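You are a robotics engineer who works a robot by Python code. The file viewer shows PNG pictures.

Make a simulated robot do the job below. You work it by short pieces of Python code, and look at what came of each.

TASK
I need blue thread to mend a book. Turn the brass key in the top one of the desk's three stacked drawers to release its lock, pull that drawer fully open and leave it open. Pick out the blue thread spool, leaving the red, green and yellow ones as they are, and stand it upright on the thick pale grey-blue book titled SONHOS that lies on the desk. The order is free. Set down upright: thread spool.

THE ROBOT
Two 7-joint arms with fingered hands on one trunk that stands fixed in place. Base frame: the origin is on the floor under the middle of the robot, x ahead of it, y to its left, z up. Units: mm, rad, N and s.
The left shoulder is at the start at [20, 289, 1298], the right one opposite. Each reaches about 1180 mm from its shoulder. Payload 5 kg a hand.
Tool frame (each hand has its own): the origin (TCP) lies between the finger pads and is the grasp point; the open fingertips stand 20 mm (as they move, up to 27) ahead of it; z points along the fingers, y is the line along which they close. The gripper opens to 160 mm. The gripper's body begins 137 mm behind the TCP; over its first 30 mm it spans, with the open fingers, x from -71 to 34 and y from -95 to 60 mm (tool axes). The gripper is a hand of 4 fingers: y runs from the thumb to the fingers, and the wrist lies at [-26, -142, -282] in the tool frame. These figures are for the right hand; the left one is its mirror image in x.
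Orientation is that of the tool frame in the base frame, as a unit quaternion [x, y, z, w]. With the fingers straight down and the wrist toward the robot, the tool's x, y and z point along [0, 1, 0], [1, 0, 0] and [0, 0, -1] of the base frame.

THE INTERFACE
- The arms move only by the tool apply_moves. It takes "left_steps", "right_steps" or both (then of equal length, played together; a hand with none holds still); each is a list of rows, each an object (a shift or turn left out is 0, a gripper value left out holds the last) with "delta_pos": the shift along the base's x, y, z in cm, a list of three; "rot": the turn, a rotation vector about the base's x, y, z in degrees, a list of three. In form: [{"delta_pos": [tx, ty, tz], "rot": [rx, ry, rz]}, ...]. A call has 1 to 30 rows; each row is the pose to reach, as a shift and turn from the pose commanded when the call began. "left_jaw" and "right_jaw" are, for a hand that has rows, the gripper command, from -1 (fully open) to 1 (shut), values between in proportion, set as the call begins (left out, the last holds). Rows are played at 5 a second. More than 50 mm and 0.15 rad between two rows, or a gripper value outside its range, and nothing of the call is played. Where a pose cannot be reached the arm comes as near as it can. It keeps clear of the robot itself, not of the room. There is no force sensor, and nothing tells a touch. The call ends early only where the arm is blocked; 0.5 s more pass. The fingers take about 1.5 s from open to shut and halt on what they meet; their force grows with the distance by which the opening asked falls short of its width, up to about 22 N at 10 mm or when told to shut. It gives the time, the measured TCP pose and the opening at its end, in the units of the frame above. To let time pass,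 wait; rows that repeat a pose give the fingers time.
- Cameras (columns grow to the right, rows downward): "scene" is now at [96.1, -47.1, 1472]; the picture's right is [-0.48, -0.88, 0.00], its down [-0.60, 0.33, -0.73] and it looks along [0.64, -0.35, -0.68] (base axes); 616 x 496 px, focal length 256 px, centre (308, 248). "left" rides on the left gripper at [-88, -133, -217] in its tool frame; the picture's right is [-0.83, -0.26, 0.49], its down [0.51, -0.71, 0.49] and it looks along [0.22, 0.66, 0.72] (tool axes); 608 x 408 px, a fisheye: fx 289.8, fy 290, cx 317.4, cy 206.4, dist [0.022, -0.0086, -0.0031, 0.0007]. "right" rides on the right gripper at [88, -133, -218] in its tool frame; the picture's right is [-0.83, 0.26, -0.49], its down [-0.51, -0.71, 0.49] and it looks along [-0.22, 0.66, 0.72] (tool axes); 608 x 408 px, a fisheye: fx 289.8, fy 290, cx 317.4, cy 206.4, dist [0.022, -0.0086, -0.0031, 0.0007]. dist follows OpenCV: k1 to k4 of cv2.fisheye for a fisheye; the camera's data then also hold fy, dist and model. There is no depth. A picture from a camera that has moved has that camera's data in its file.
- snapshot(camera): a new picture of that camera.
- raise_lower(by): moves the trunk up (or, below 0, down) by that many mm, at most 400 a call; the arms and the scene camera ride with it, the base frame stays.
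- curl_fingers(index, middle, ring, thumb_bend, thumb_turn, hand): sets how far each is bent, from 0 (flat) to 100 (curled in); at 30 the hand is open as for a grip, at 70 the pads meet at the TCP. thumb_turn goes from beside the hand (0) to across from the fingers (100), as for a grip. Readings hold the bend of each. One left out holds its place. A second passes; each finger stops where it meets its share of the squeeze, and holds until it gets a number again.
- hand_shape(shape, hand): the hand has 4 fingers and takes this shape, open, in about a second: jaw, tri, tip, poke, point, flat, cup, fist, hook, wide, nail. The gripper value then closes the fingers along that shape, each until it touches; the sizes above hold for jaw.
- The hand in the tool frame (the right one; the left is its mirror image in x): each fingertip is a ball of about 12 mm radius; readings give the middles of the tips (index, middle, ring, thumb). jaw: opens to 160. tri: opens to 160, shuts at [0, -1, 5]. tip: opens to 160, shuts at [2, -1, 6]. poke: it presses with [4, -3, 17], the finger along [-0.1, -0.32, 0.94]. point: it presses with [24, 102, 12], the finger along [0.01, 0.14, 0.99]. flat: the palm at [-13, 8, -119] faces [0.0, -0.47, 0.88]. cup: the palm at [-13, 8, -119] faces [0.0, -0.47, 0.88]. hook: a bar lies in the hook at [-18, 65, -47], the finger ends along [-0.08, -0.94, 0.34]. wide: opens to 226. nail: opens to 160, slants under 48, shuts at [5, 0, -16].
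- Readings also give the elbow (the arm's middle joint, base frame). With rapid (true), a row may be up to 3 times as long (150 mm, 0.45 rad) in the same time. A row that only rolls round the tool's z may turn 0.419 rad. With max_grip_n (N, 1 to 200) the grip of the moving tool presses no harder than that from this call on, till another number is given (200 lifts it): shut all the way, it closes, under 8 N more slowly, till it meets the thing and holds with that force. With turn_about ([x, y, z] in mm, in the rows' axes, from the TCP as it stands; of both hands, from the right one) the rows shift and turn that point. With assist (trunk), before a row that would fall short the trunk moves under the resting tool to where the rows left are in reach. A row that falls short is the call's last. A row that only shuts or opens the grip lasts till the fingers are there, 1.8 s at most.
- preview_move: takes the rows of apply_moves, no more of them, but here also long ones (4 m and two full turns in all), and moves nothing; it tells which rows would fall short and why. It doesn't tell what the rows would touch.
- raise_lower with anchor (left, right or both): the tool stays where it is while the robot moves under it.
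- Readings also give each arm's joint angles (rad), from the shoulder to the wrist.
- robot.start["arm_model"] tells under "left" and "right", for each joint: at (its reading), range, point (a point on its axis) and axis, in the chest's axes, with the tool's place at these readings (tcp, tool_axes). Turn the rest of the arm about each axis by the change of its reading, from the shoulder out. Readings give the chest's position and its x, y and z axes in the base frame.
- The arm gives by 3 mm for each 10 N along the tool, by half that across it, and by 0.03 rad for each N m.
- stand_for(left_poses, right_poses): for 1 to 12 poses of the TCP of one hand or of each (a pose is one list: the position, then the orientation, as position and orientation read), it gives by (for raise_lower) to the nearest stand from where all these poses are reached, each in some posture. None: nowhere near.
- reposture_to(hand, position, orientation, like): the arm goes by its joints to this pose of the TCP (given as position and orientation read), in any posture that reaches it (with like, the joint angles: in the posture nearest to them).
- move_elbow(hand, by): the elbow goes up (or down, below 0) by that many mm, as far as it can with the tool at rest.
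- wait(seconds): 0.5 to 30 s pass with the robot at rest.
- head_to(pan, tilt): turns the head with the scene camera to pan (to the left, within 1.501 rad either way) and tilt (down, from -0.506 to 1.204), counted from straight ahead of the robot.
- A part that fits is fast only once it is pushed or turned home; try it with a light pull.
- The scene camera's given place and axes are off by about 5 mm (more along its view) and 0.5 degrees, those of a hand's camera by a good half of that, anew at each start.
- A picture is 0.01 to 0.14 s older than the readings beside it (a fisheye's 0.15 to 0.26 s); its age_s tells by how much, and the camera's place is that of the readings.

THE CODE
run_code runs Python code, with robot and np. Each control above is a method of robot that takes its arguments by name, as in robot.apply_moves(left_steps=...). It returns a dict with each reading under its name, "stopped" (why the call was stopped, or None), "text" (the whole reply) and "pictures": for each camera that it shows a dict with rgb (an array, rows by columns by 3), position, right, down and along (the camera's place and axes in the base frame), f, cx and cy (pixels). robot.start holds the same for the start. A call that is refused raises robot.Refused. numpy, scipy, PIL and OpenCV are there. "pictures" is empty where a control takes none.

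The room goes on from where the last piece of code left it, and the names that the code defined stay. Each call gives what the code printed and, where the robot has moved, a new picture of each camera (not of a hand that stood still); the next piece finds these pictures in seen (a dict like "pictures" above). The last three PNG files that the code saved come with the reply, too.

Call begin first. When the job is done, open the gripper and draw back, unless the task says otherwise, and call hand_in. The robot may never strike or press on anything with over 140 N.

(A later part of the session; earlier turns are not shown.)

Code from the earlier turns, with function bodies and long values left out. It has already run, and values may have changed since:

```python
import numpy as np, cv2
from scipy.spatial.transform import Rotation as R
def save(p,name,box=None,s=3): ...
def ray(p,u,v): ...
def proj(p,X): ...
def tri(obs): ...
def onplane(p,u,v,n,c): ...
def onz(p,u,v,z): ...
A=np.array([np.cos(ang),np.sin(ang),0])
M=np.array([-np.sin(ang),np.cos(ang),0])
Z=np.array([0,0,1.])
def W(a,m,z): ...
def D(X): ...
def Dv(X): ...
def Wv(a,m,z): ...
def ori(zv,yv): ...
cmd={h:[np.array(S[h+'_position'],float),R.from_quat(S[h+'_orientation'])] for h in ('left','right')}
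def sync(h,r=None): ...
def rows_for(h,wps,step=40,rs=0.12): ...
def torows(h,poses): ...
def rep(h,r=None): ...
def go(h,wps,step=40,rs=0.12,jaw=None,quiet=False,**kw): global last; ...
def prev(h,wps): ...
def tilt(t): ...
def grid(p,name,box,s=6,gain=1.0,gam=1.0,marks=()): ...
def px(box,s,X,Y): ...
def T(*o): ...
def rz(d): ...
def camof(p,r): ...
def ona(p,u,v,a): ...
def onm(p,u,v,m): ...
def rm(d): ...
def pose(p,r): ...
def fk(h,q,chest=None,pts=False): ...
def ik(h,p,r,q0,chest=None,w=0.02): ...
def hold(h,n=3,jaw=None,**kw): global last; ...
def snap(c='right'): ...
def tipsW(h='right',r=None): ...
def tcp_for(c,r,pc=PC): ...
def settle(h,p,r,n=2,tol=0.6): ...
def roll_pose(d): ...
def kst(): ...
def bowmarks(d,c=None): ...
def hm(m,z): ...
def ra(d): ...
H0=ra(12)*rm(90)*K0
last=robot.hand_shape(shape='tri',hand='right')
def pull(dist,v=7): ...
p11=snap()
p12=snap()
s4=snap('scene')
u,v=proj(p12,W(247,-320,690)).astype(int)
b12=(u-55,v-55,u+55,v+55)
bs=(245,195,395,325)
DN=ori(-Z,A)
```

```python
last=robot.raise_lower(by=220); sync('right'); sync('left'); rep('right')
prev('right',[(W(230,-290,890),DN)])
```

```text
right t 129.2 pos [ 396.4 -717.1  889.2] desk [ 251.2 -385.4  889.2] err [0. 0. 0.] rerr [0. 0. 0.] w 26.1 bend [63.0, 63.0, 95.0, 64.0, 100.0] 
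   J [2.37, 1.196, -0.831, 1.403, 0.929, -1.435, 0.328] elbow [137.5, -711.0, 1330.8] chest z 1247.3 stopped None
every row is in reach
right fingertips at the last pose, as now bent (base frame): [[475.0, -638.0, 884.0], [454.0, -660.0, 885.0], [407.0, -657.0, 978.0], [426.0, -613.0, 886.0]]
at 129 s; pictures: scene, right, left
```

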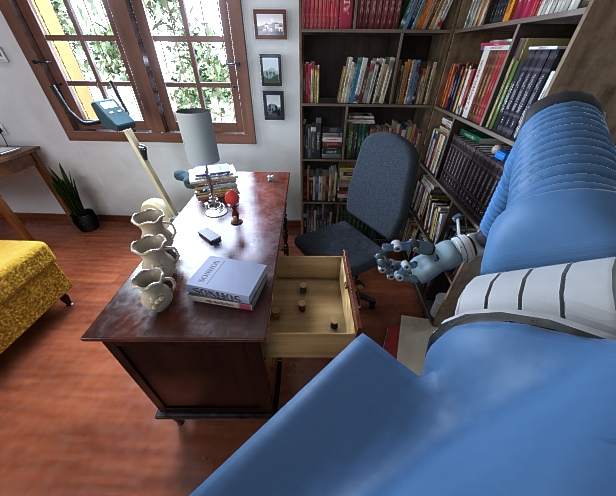

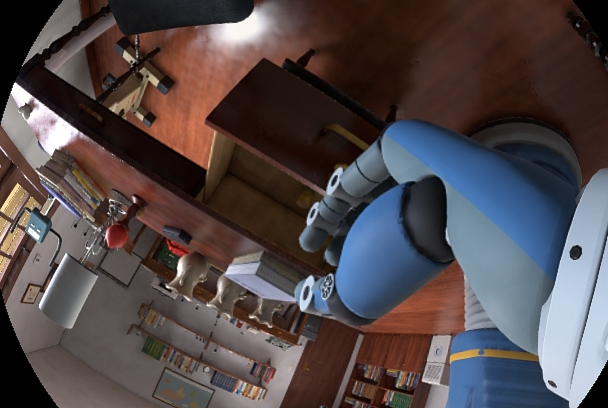

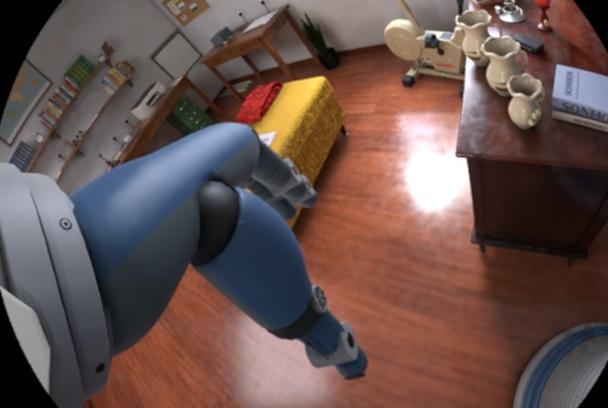

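```python
s5=seen['scene']
go('right',[(W(230,-290,890),DN)])
go('right',[(W(170,-290,830),DN)])
robot.wait(seconds=0.5)
q1=snap()
bs5=(260,245,370,365)
grid(s5,'a.png',bs5,8,gam=0.7)
u,v=proj(q1,W(220,-130,620)).astype(int); bq1=(u-90,v-80,u+90,v+80); print(bq1)
grid(q1,'b.png',bq1,6,gam=0.6)
```

```text
right t 133.6 pos [ 445.6 -631.3  890.5] desk [ 228.6 -289.1  890.5] err [-1.4  0.9  0.5] rerr [-0.2  0.1  0.2] w 26.1 bend [63.0, 63.0, 95.0, 64.0, 100.0] 
   J [2.838, 0.714, -0.543, 2.327, 0.515, 0.602, -0.714] elbow [146.0, -595.0, 1552.5] chest z 1246.5 stopped None
right t 134.8 pos [ 400.8 -590.4  830.4] desk [ 167.9 -289.8  830.4] err [-2.1  0.2  0.4] rerr [-0.3 -0.   0.2] w 26.1 bend [63.0, 63.0, 95.0, 64.0, 100.0] 
   J [2.71, 0.841, -0.504, 2.435, 0.325, 0.838, -0.572] elbow [167.3, -633.7, 1497.7] chest z 1248.1 stopped None
(np.int64(86), np.int64(153), np.int64(266), np.int64(313))
at 135 s; pictures: scene, right, a.png, b.png
```

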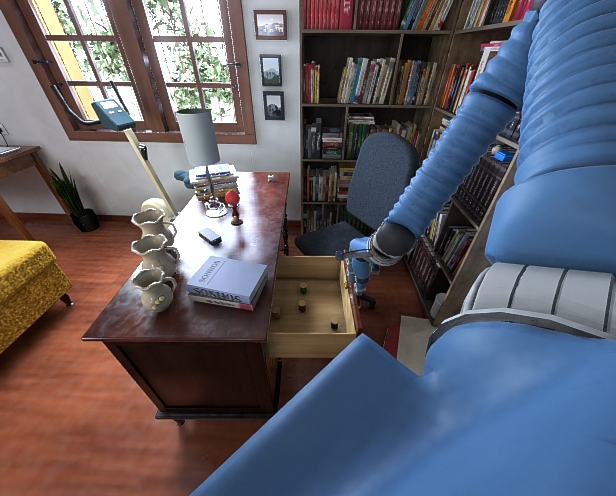

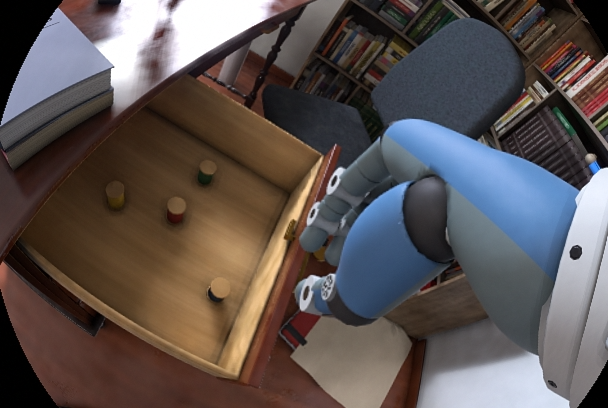

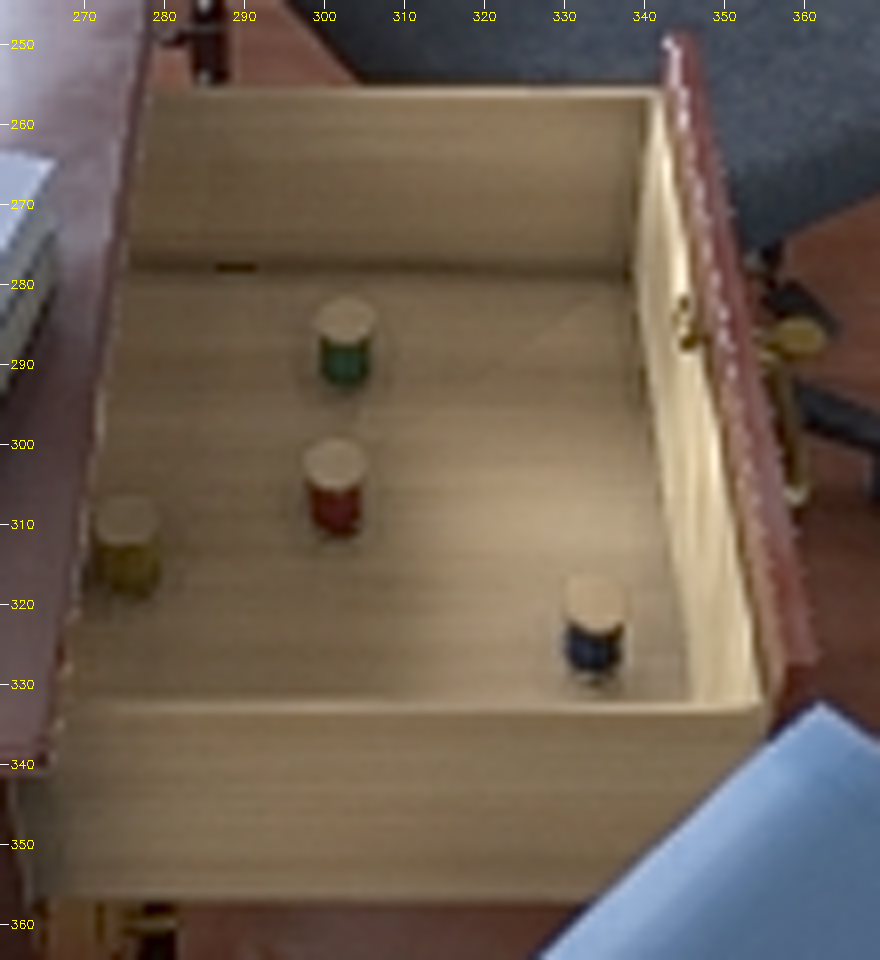

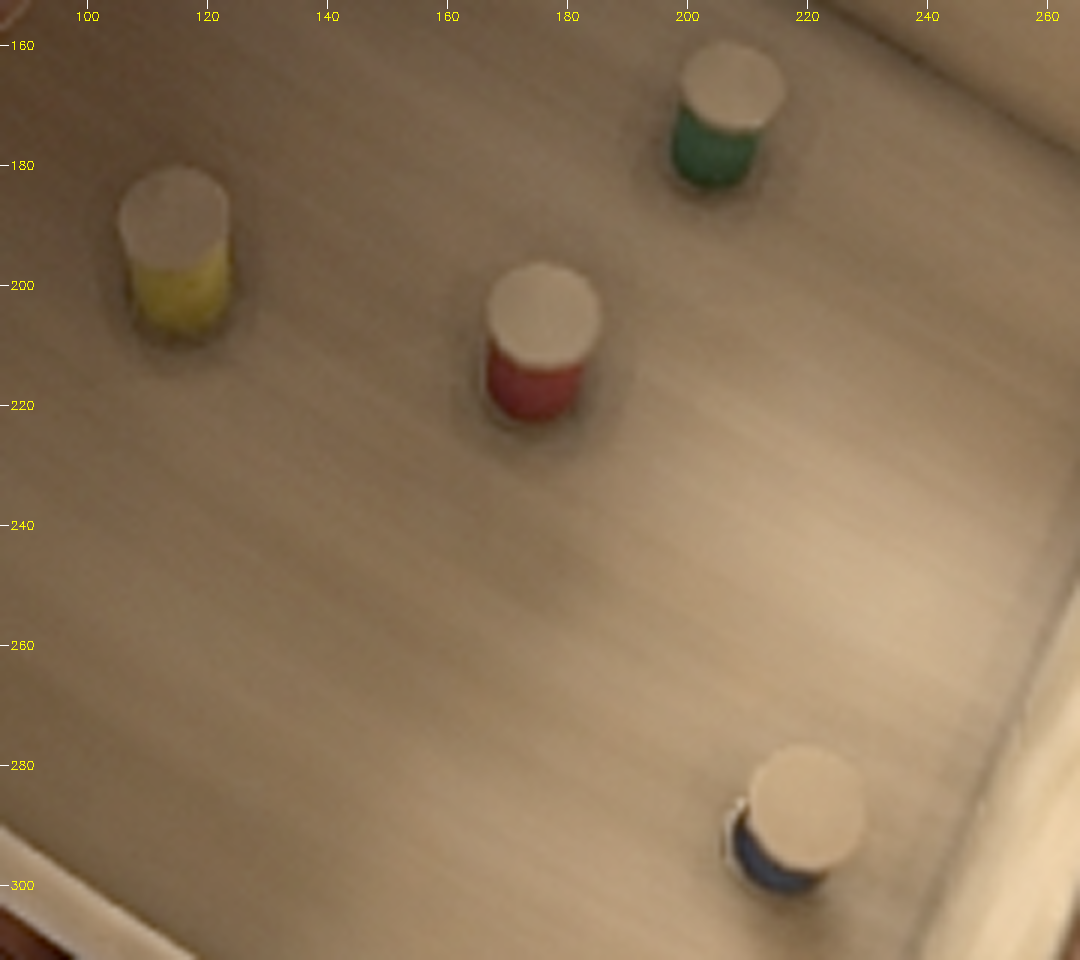

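```python
go('right',[(W(120,-170,800),DN)],step=30)
robot.wait(seconds=0.5)
q2=snap()
B=T((s4,*px(bs,7,657,575)),(s5,*px(bs5,8,595,602)),(q1,*px(bq1,6,807,808)))
u,v=proj(q2,B).astype(int); bq2=(u-40,v-40,u+40,v+40); print(bq2)
grid(q2,'a.png',bq2,10,gam=0.6,marks=[B])
save(q1,'b.png',(160,200,360,400),5)
```

```text
right t 137.2 pos [ 447.4 -468.2  802.3] desk [ 118.5 -168.7  802.3] err [-1.5  1.3  2.3] rerr [-0.2  0.2  0.2] w 26.1 bend [63.0, 63.0, 95.0, 64.0, 100.0] 
   J [2.323, 0.771, 0.012, 2.454, 0.546, 1.091, -0.494] elbow [279.0, -601.7, 1440.8] chest z 1247.5 stopped None
[ 176.2 -225.2  628.2] [[0.4, 0.2], [0.6, -0.2], [-2.0, -1.2]]
(np.int64(264), np.int64(249), np.int64(344), np.int64(329))
at 138 s; pictures: scene, right, a.png, b.png
```

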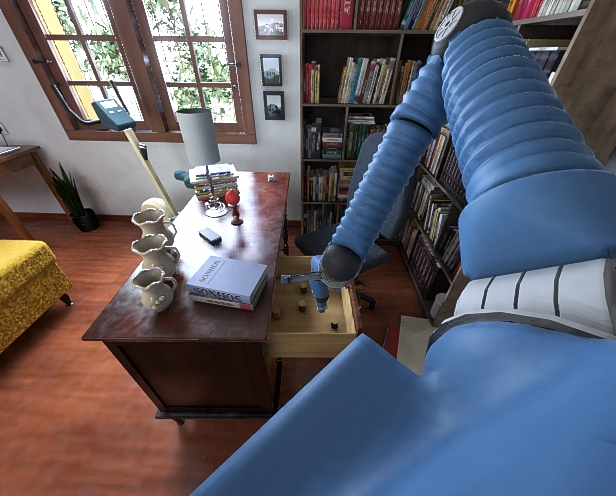

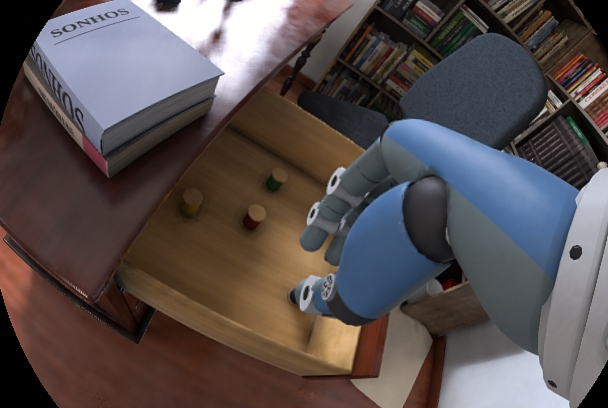

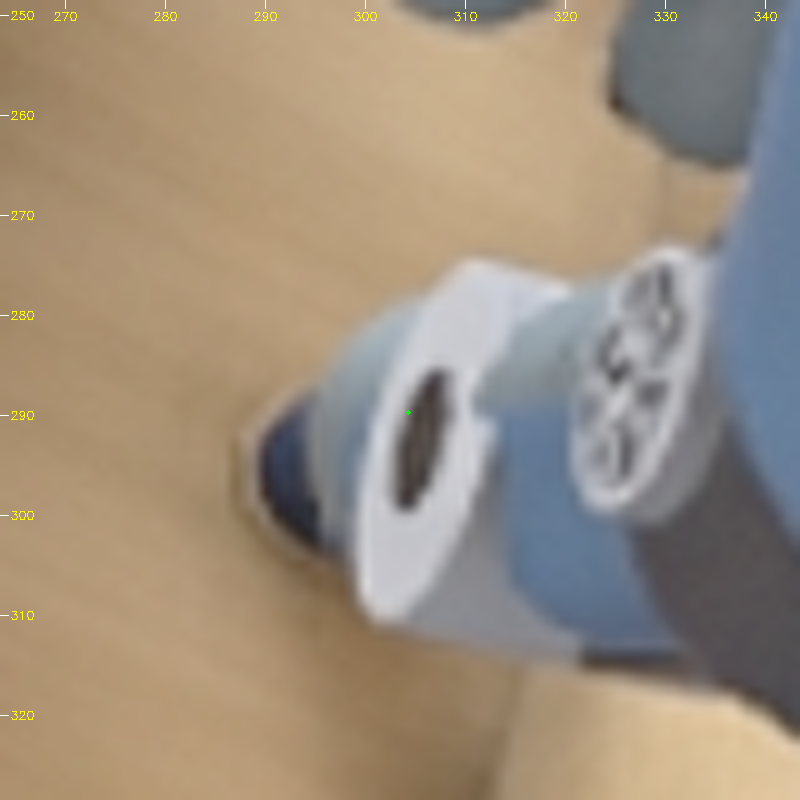

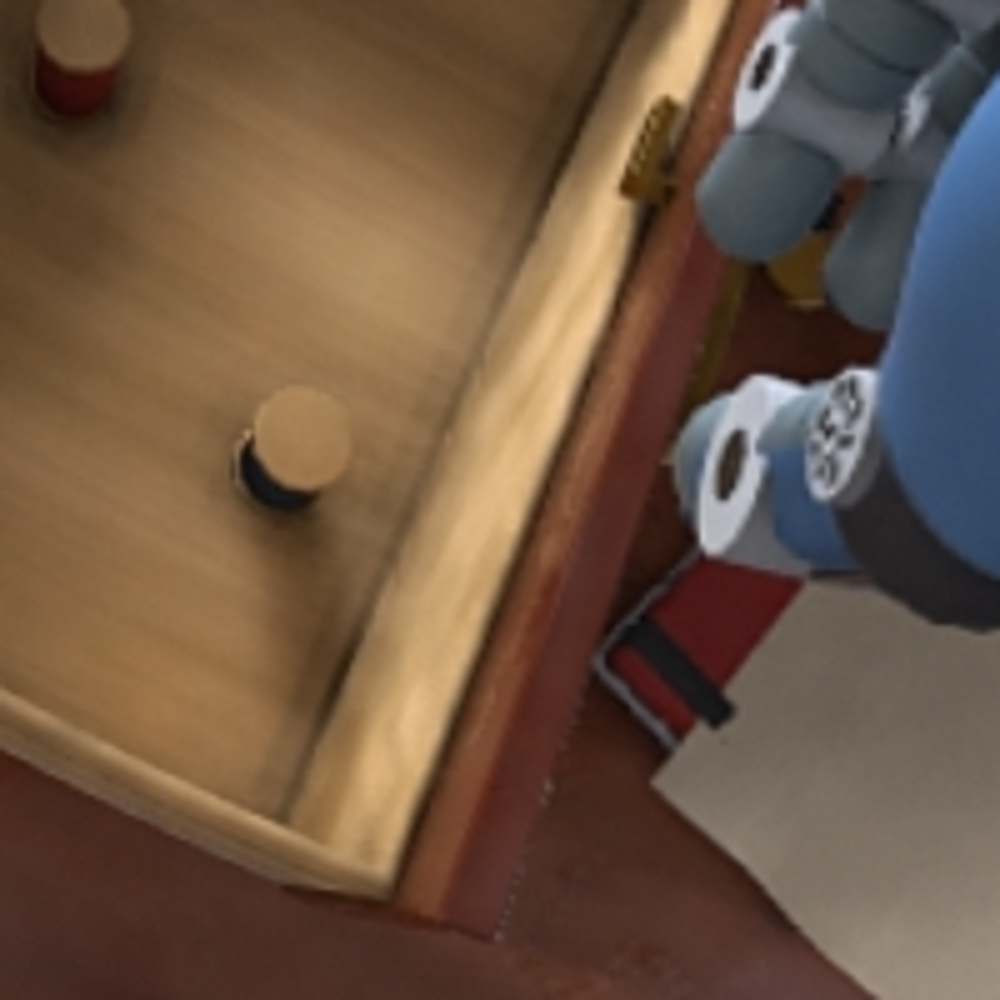

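```python
t=np.radians(28); G0=ori(-Z*np.cos(t)-M*np.sin(t),A)
print(Dv(G0.apply([1,0,0])))
prev('right',[(W(176,-215,830),G0),(W(176,-222,700),G0),(W(176,-222,615),G0)])
go('right',[(W(200,-215,830),G0)],step=30)
last=robot.hand_shape(shape='tip',hand='right')
hold('right',8,jaw=0.3,max_grip_n=200)
q3=snap()
u,v=proj(q3,B).astype(int); bq3=(u-40,v-40,u+40,v+40); print(bq3)
grid(q3,'a.png',bq3,10,gam=0.6,marks=[B])
```

```text
[-0.     0.883 -0.469]
every row is in reach
right fingertips at the last pose, as now bent (base frame): [[478.0, -555.0, 602.0], [461.0, -574.0, 617.0], [445.0, -537.0, 714.0], [431.0, -528.0, 611.0]]
right t 139.3 pos [ 475.3 -556.   831.1] desk [ 198.8 -213.8  831.1] err [-1.2  1.2  1.1] rerr [-0.   0.2  0. ] w 26.1 bend [63.0, 63.0, 95.0, 64.0, 100.0] 
   J [2.283, 0.41, 0.009, 2.189, 1.133, 0.997, -0.949] elbow [352.4, -464.8, 1492.2] chest z 1247.5 stopped None
right w 56.7 tips [[0.8, 39.3, 6.6], [-15.4, -6.4, -74.4], [-45.7, -11.4, -87.1], [0.3, -41.4, 5.6]] bend [56.0, 93.0, 95.0, 56.0, 100.0] None
(np.int64(156), np.int64(253), np.int64(236), np.int64(333))
at 144 s; pictures: scene, right, a.png
```

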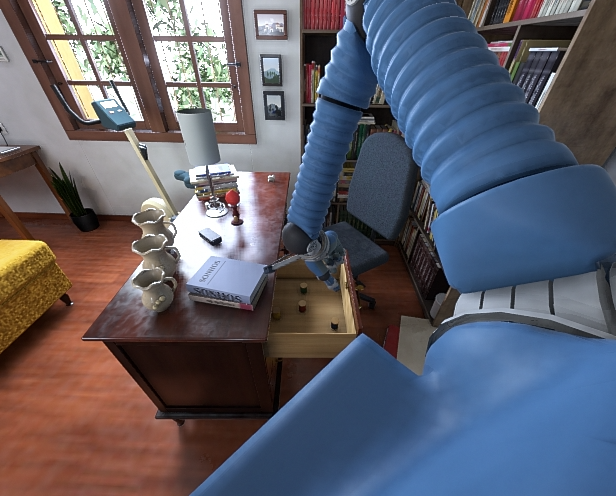

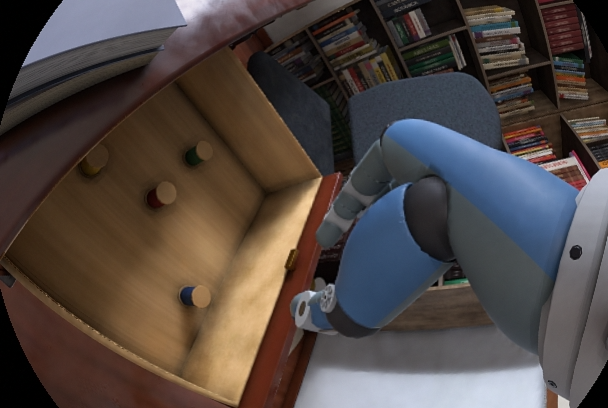

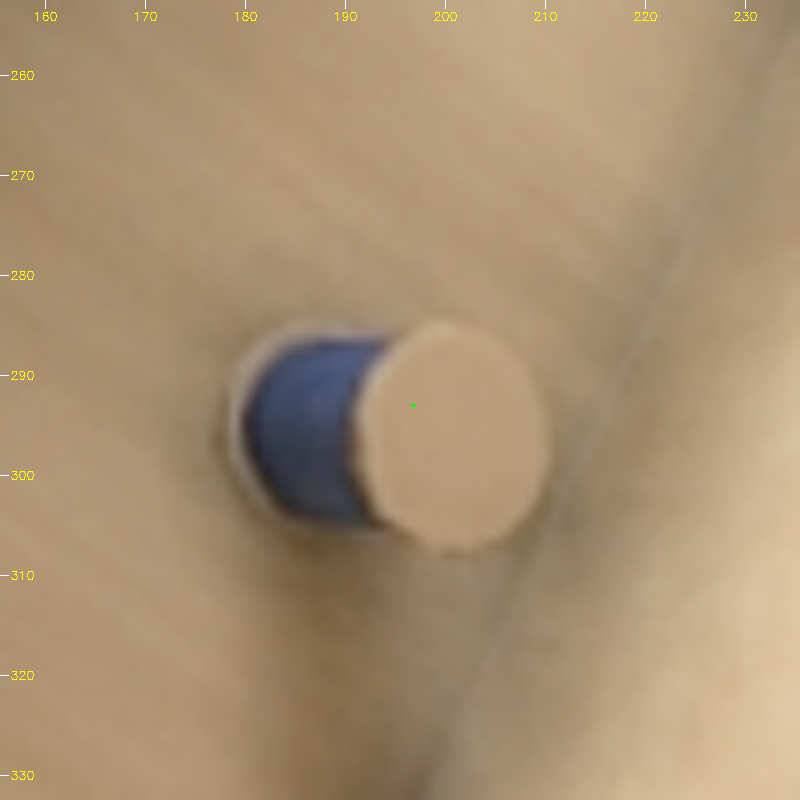

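```python
B=T((q1,*px(bq1,6,807,808)),(q3,*px(bq3,10,453,436)))
T((q1,*px(bq1,6,807,808)),(q3,*px(bq3,10,453,436)),(s4,*px(bs,7,657,575)),(s5,*px(bs5,8,595,602)))
def circ(c,r,n=20): return [c+r*(A*np.cos(t)+M*np.sin(t)) for t in np.linspace(0,2*np.pi,n,endpoint=False)]
grid(q3,'a.png',bq3,10,gam=0.6,marks=circ(B,15)+circ(B-Z*38,15))
bb=(160,200,360,400)
print('floor/wall line q1',[D(onz(q1,*px(bb,5,X,Y),B[2]-38)) for X,Y in [(285,820),(420,490),(560,190)]])
print('floor/wall line q3',[D(onz(q3,*px(bq3,10,X,Y),B[2]-38)) for X,Y in [(425,790),(700,200)]])
save(q3,'b.png',(130,220,310,408),5)
```

```text
[ 173.2 -228.1  636.8] [[0.0, -0.0], [-0.0, 0.1]]
[ 172.7 -225.5  634.3] [[-2.0, -0.2], [-2.5, -0.7], [0.7, -0.4], [0.9, -0.4]]
floor/wall line q1 [array([  73. , -273.9,  598.8]), array([ 188.9, -272.1,  598.8]), array([ 316.2, -274. ,  598.8])]
floor/wall line q3 [array([ 136.2, -271.8,  598.8]), array([ 243.4, -270.2,  598.8])]
at 144 s; pictures: a.png, b.png
```

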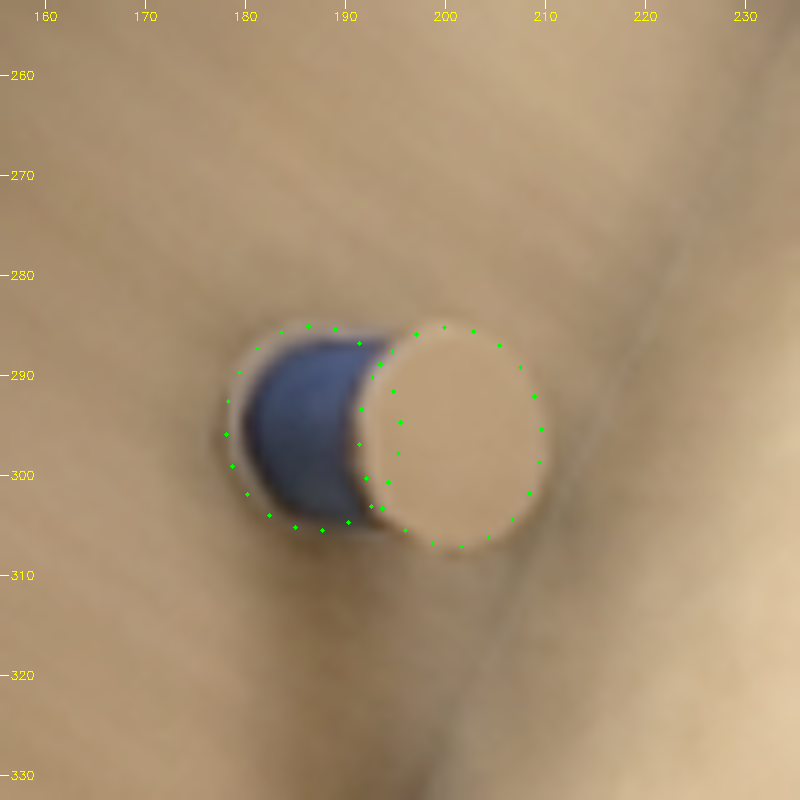

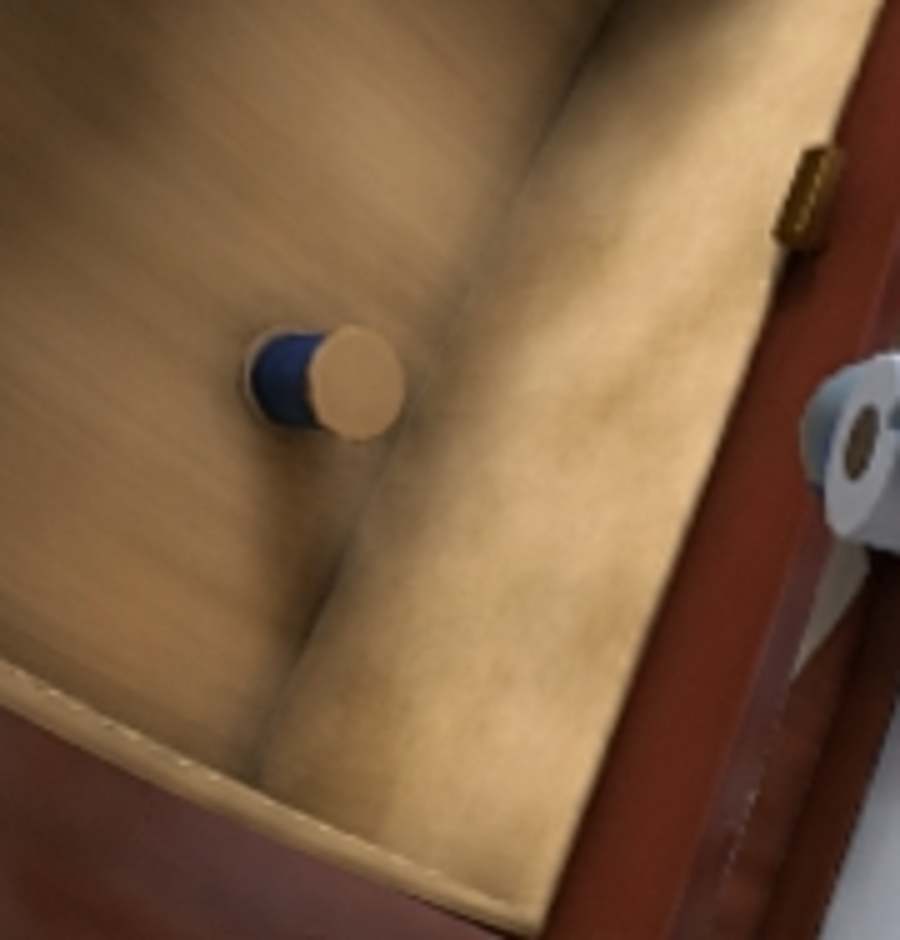

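```python
go('right',[(W(174,-212,760),G0),(W(174,-216,690),G0)],step=18)
robot.wait(seconds=0.5)
q4=snap()
u,v=proj(q4,B).astype(int); bq4=(u-45,v-40,u+45,v+40); print(bq4)
grid(q4,'a.png',bq4,10,gam=0.6,marks=circ(B,15.5)+circ(B-Z*38,15.5))
s6=snap('scene'); grid(s6,'b.png',(240,250,370,365),7,gam=0.7)
```

```text
right t 146.4 pos [ 457.  -538.   692.2] desk [ 173.2 -213.2  692.2] err [-0.8  2.8  2.2] rerr [-0.1  0.   0.2] w 56.7 bend [55.0, 93.0, 95.0, 56.0, 100.0] 
   J [1.922, 0.394, 0.091, 2.063, 0.974, 1.059, -0.709] elbow [421.8, -458.7, 1359.1] chest z 1247.4 stopped None
(np.int64(237), np.int64(238), np.int64(327), np.int64(318))
at 147 s; pictures: scene, right, a.png, b.png
```

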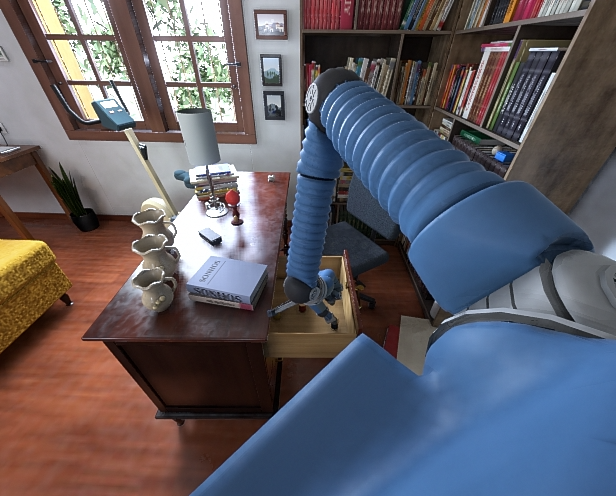

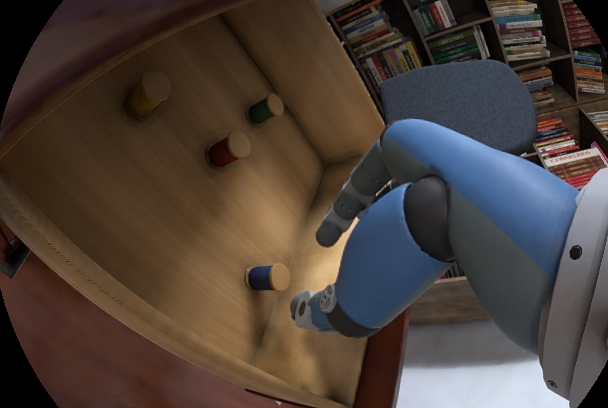

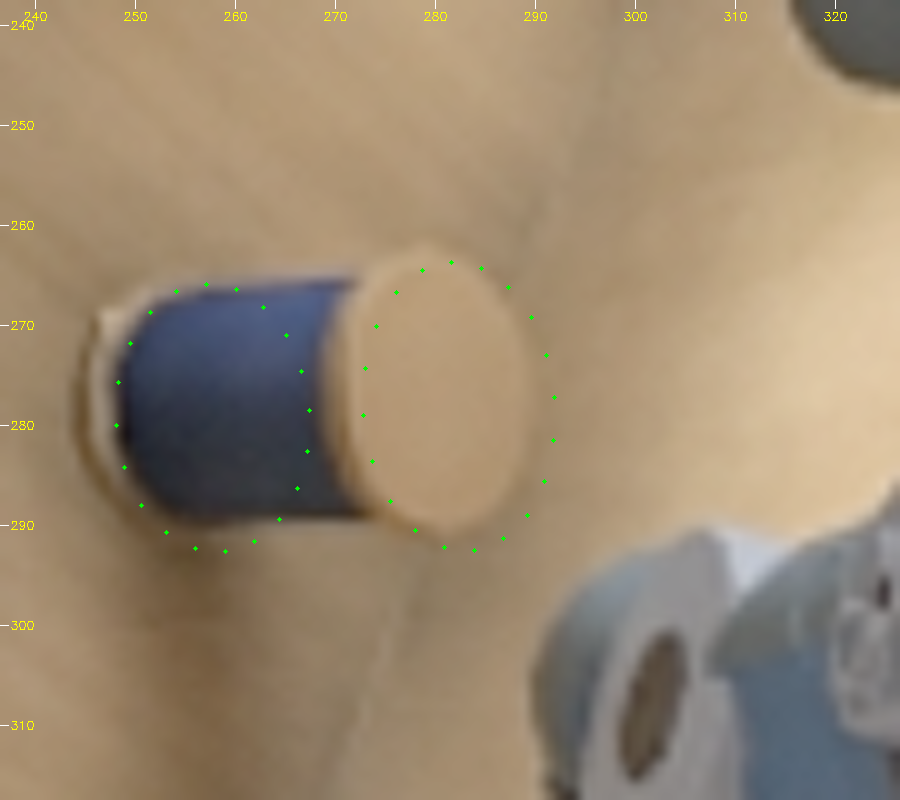

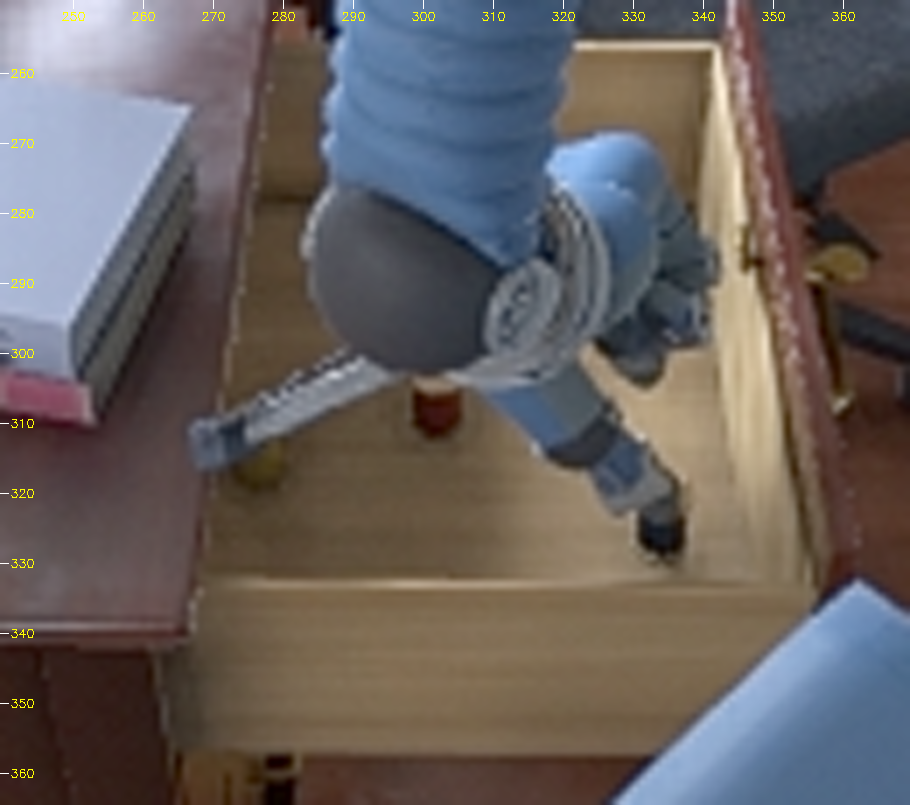

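```python
B=T((q1,*px(bq1,6,807,808)),(q3,*px(bq3,10,453,436)),(q4,*px(bq4,10,438,386)))
T((q3,*px(bq3,10,453,436)),(q4,*px(bq4,10,438,386)))
grid(q4,'b.png',bq4,10,gam=0.6,marks=circ(B,15.5)+circ(B-Z*40,15.5))
PCs=np.array([1.0,-1.0,6.0])
GC=B-Z*17
tp=tcp_for(GC,G0,PCs); print('target',D(tp))
off=cmd['right'][0]-np.array(last['right_position'])
go('right',[(tp+off+Z*30+M*3,G0)],step=12)
robot.wait(seconds=0.5)
q5=snap(); print([D(t) for t in tipsW()])
bq5=(260,220,350,320)
grid(q5,'a.png',bq5,9,gam=0.6,marks=circ(B,15.5)+circ(B-Z*40,15.5))
```

```text
[ 174.7 -228.6  633.1] [[0.3, -0.1], [-0.8, -0.8], [0.6, 1.2]]
[ 176.3 -230.9  630.1] [[-0.2, -0.9], [0.3, 1.2]]
target [ 175.7 -226.6  621.9]
right t 148.1 pos [ 449.3 -549.2  650.2] desk [ 175.2 -226.6  650.2] err [-1.3 -0.1  0.5] rerr [-0.2  0.2  0.1] w 56.7 bend [55.0, 93.0, 95.0, 56.0, 100.0] 
   J [1.824, 0.396, 0.091, 1.997, 0.929, 1.049, -0.668] elbow [428.0, -460.5, 1319.4] chest z 1247.4 stopped None
[array([ 214.5, -229. ,  643.9]), array([ 169. , -205. ,  723.1]), array([ 164.1, -225.7,  748.6]), array([ 133.8, -229. ,  645.2])]
at 149 s; pictures: scene, right, b.png, a.png
```

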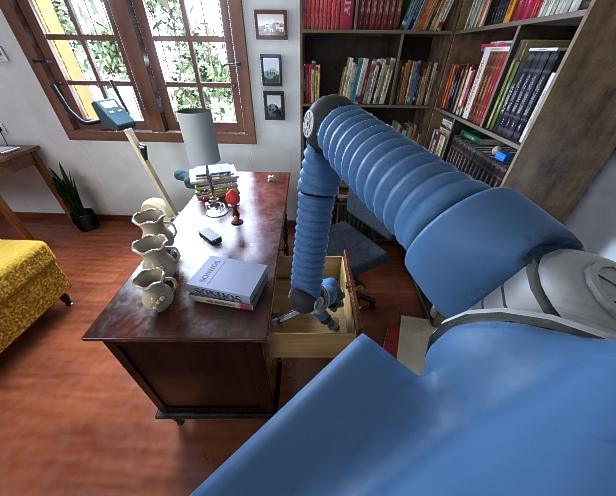

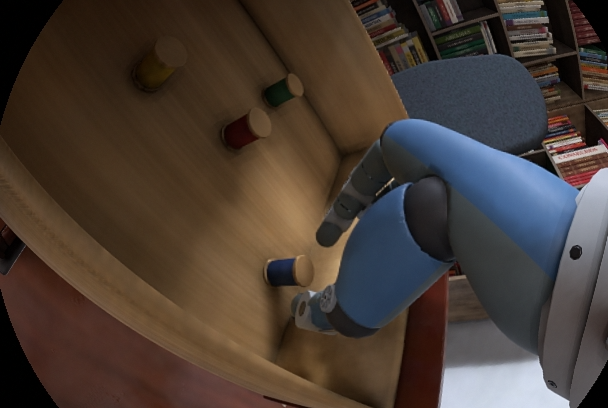

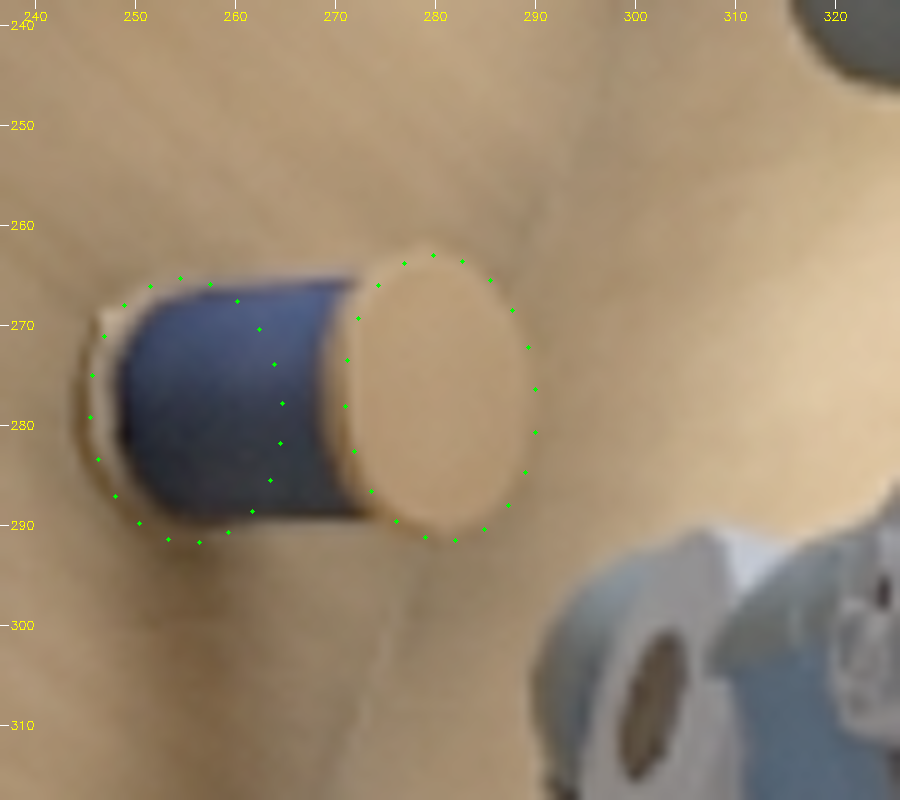

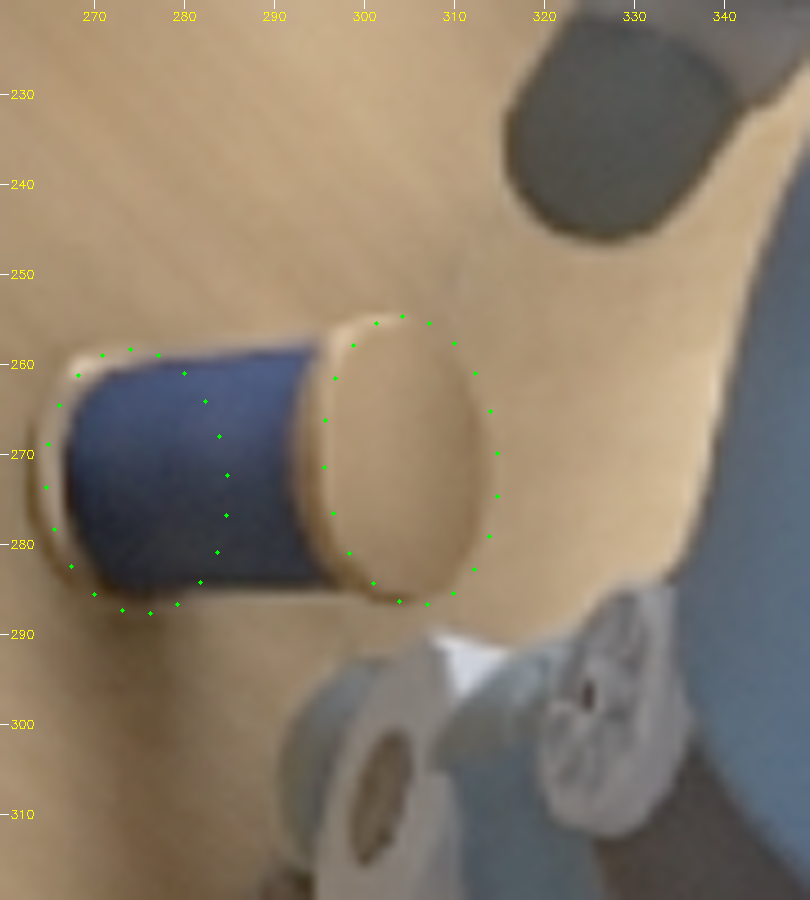

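```python
B=T((q1,*px(bq1,6,807,808)),(q3,*px(bq3,10,453,436)),(q4,*px(bq4,10,438,386)),(q5,*px(bq5,9,402,457)))
T((q3,*px(bq3,10,453,436)),(q4,*px(bq4,10,438,386)),(q5,*px(bq5,9,402,457)))
B=W(175.3,-229,631.7)
GC=B-Z*17
tp=tcp_for(GC,G0,PCs); print('target',D(tp))
off=cmd['right'][0]-np.array(last['right_position'])
go('right',[(tp+off,G0)],step=7)
robot.wait(seconds=0.5); hold('right',1)
q6=snap(); print([D(t) for t in tipsW()]); rep('right')
bq6=(270,215,360,315)
grid(q6,'a.png',bq6,9,gam=0.6,marks=circ(B,15.5)+circ(B-Z*42,15.5))
```

```text
[ 175.1 -228.9  631.9] [[0.4, -0.1], [-0.9, -0.9], [0.1, 1.1], [0.7, 0.2]]
[ 176.9 -231.3  629.1] [[-0.2, -1.1], [0.0, 1.1], [0.3, 0.4]]
target [ 176.3 -227.1  620.5]
right t 150.1 pos [ 449.6 -549.2  622.3] desk [ 175.4 -226.4  622.3] err [-2.2  0.5  2.4] rerr [-0.3  0.  -0. ] w 56.7 bend [55.0, 93.0, 95.0, 56.0, 100.0] 
   J [1.756, 0.387, 0.101, 1.943, 0.915, 1.044, -0.649] elbow [436.4, -455.4, 1289.9] chest z 1247.4 stopped None
right w 56.7 tips [[0.8, 39.3, 6.6], [-15.4, -6.4, -74.4], [-45.7, -11.4, -87.1], [0.3, -41.4, 5.6]] bend [55.0, 93.0, 95.0, 56.0, 100.0] None
[array([ 215. , -228.9,  615.8]), array([ 169.3, -204.9,  694.8]), array([ 164.4, -225.6,  720.4]), array([ 134.3, -229. ,  617. ])]
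right t 150.8 pos [ 449.7 -549.5  622. ] desk [ 175.7 -226.6  622. ] err [-1.9  0.4  2.1] rerr [-0.2  0.   0. ] w 56.7 bend [55.0, 93.0, 95.0, 56.0, 100.0] 
   J [1.756, 0.387, 0.101, 1.941, 0.913, 1.044, -0.648] elbow [436.4, -455.4, 1289.9] chest z 1247.4 stopped None
at 151 s; pictures: scene, right, a.png
```

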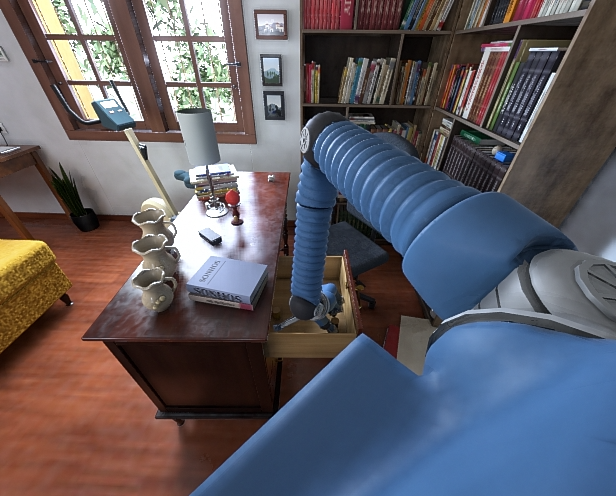

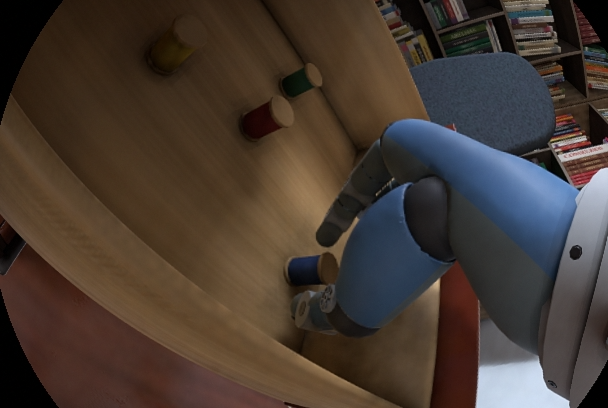

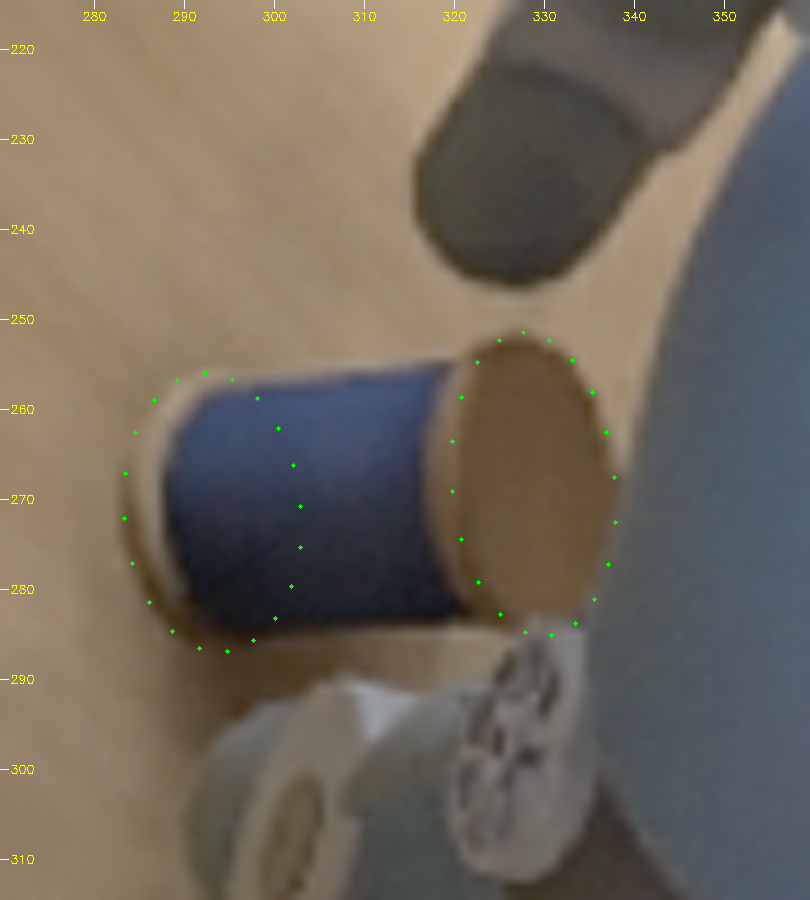

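```python
hold('right',10,jaw=1.0,max_grip_n=6)
hold('right',3)
rep('right'); print([D(t) for t in tipsW()])
q7=snap(); grid(q7,'a.png',bq6,9,gam=0.6,marks=circ(B,15.5)+circ(B-Z*42,15.5))
```

```text
right w 25.2 tips [[1.3, 25.5, 5.7], [-15.4, -4.0, -91.8], [-45.3, -7.9, -102.9], [0.0, -24.0, 3.3]] bend [63.0, 100.0, 100.0, 64.0, 100.0] None
right w 25.2 tips [[1.3, 25.5, 5.7], [-15.4, -4.0, -91.8], [-45.3, -7.9, -102.9], [0.0, -24.0, 3.3]] bend [63.0, 100.0, 100.0, 64.0, 100.0] None
right t 155.3 pos [ 449.7 -549.4  622. ] desk [ 175.6 -226.5  622. ] err [-2.   0.4  2.1] rerr [-0.2  0.   0. ] w 25.2 bend [63.0, 100.0, 100.0, 64.0, 100.0] 
   J [1.756, 0.387, 0.101, 1.941, 0.913, 1.044, -0.648] elbow [436.4, -455.4, 1289.9] chest z 1247.4 stopped None
[array([ 201.1, -228. ,  616.3]), array([ 171.7, -196.6,  710.2]), array([ 167.8, -217.7,  734.1]), array([ 151.6, -228.1,  619.1])]
at 155 s; pictures: scene, right, a.png
```

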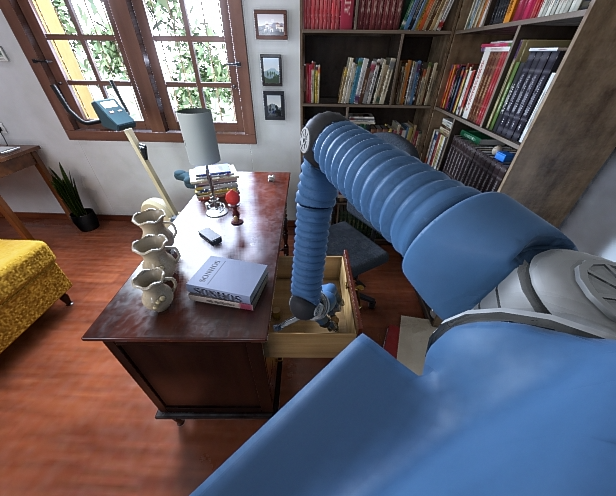

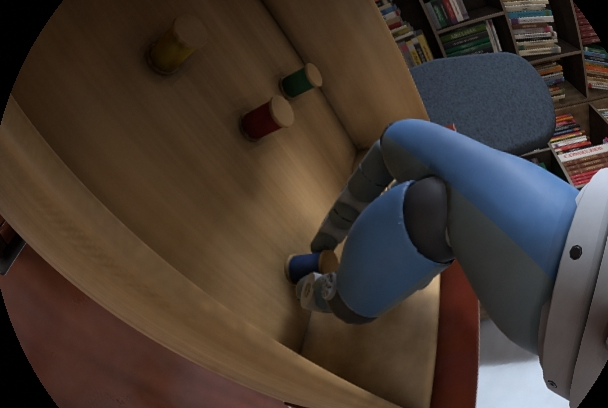

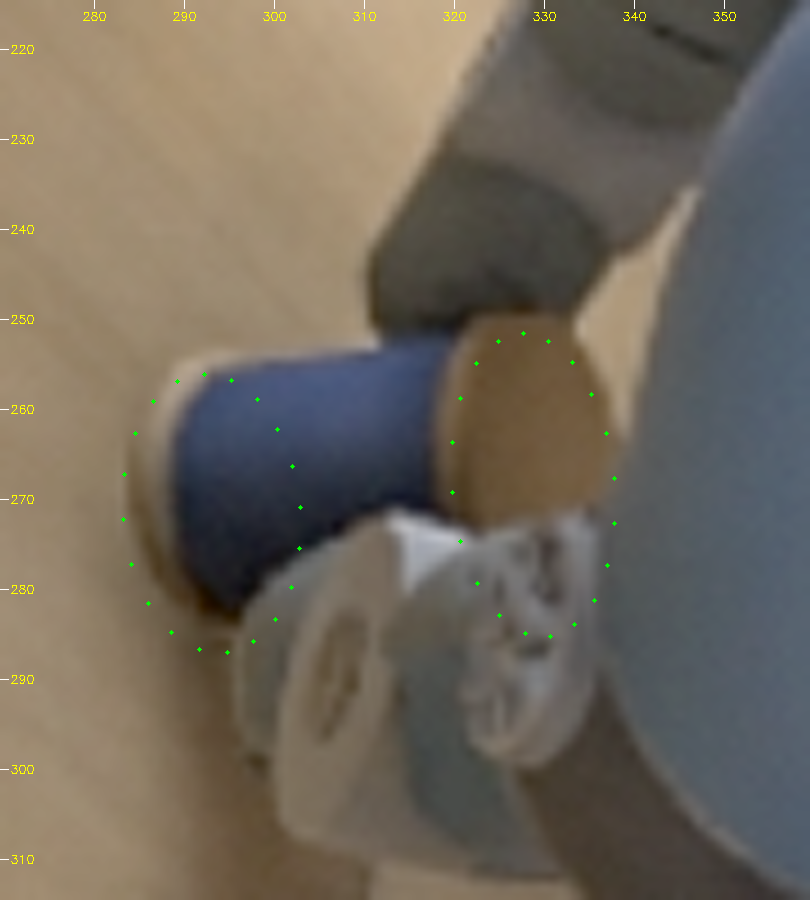

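```python
Pg=np.array(last['right_position']); Rg=R.from_quat(last['right_orientation'])
c0=cmd['right'][0].copy()
go('right',[(c0+Z*15+M*1,None)],step=5,quiet=True,max_grip_n=8,jaw=1.0)
go('right',[(c0+Z*60+M*10,None),(c0+Z*290+M*12,None)],step=16)
hold('right',2)
q8=snap(); grid(q8,'a.png',bq6,9,gam=0.6)
print('book',[D(x) for x in ([587,-293,832],[673,-420,831],[770,-175,833],[853,-299,833])])
G1=rz(45)*G0
prev('right',[(W(190,-50,930),G0),(W(200,140,930),G1),(W(200,140,864),G1)])
print(D(camof(W(200,140,864),G1)),D(W(200,140,864)+G1.apply([-26,-142,-282])))
```

```text
right t 160.6 pos [ 458.3 -540.   910.8] desk [ 175.5 -213.7  910.8] err [-2.1  1.2  0.9] rerr [0.  0.1 0. ] w 26.7 bend [63.0, 100.0, 100.0, 64.0, 100.0] 
   J [2.498, 0.386, -0.005, 2.299, 1.251, 1.0, -1.059] elbow [292.5, -457.1, 1557.7] chest z 1247.6 stopped None
right w 26.0 tips [[1.3, 25.5, 5.7], [-15.4, -4.0, -91.8], [-45.3, -7.9, -102.9], [1.1, -23.8, 4.5]] bend [63.0, 100.0, 100.0, 64.0, 100.0] None
book [array([100.9,  54.6, 832. ]), array([250.4,  20.5, 831. ]), array([154.1, 265.8, 833. ]), array([299.4, 231.8, 833. ])]
every row is in reach
right fingertips at the last pose, as now bent (base frame): [[742.0, -297.0, 858.0], [712.0, -267.0, 953.0], [710.0, -288.0, 977.0], [693.0, -299.0, 861.0]]
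[ -21.4  173.3 1015.2] [  22.2  117.  1125.2]
at 161 s; pictures: scene, right, a.png
```

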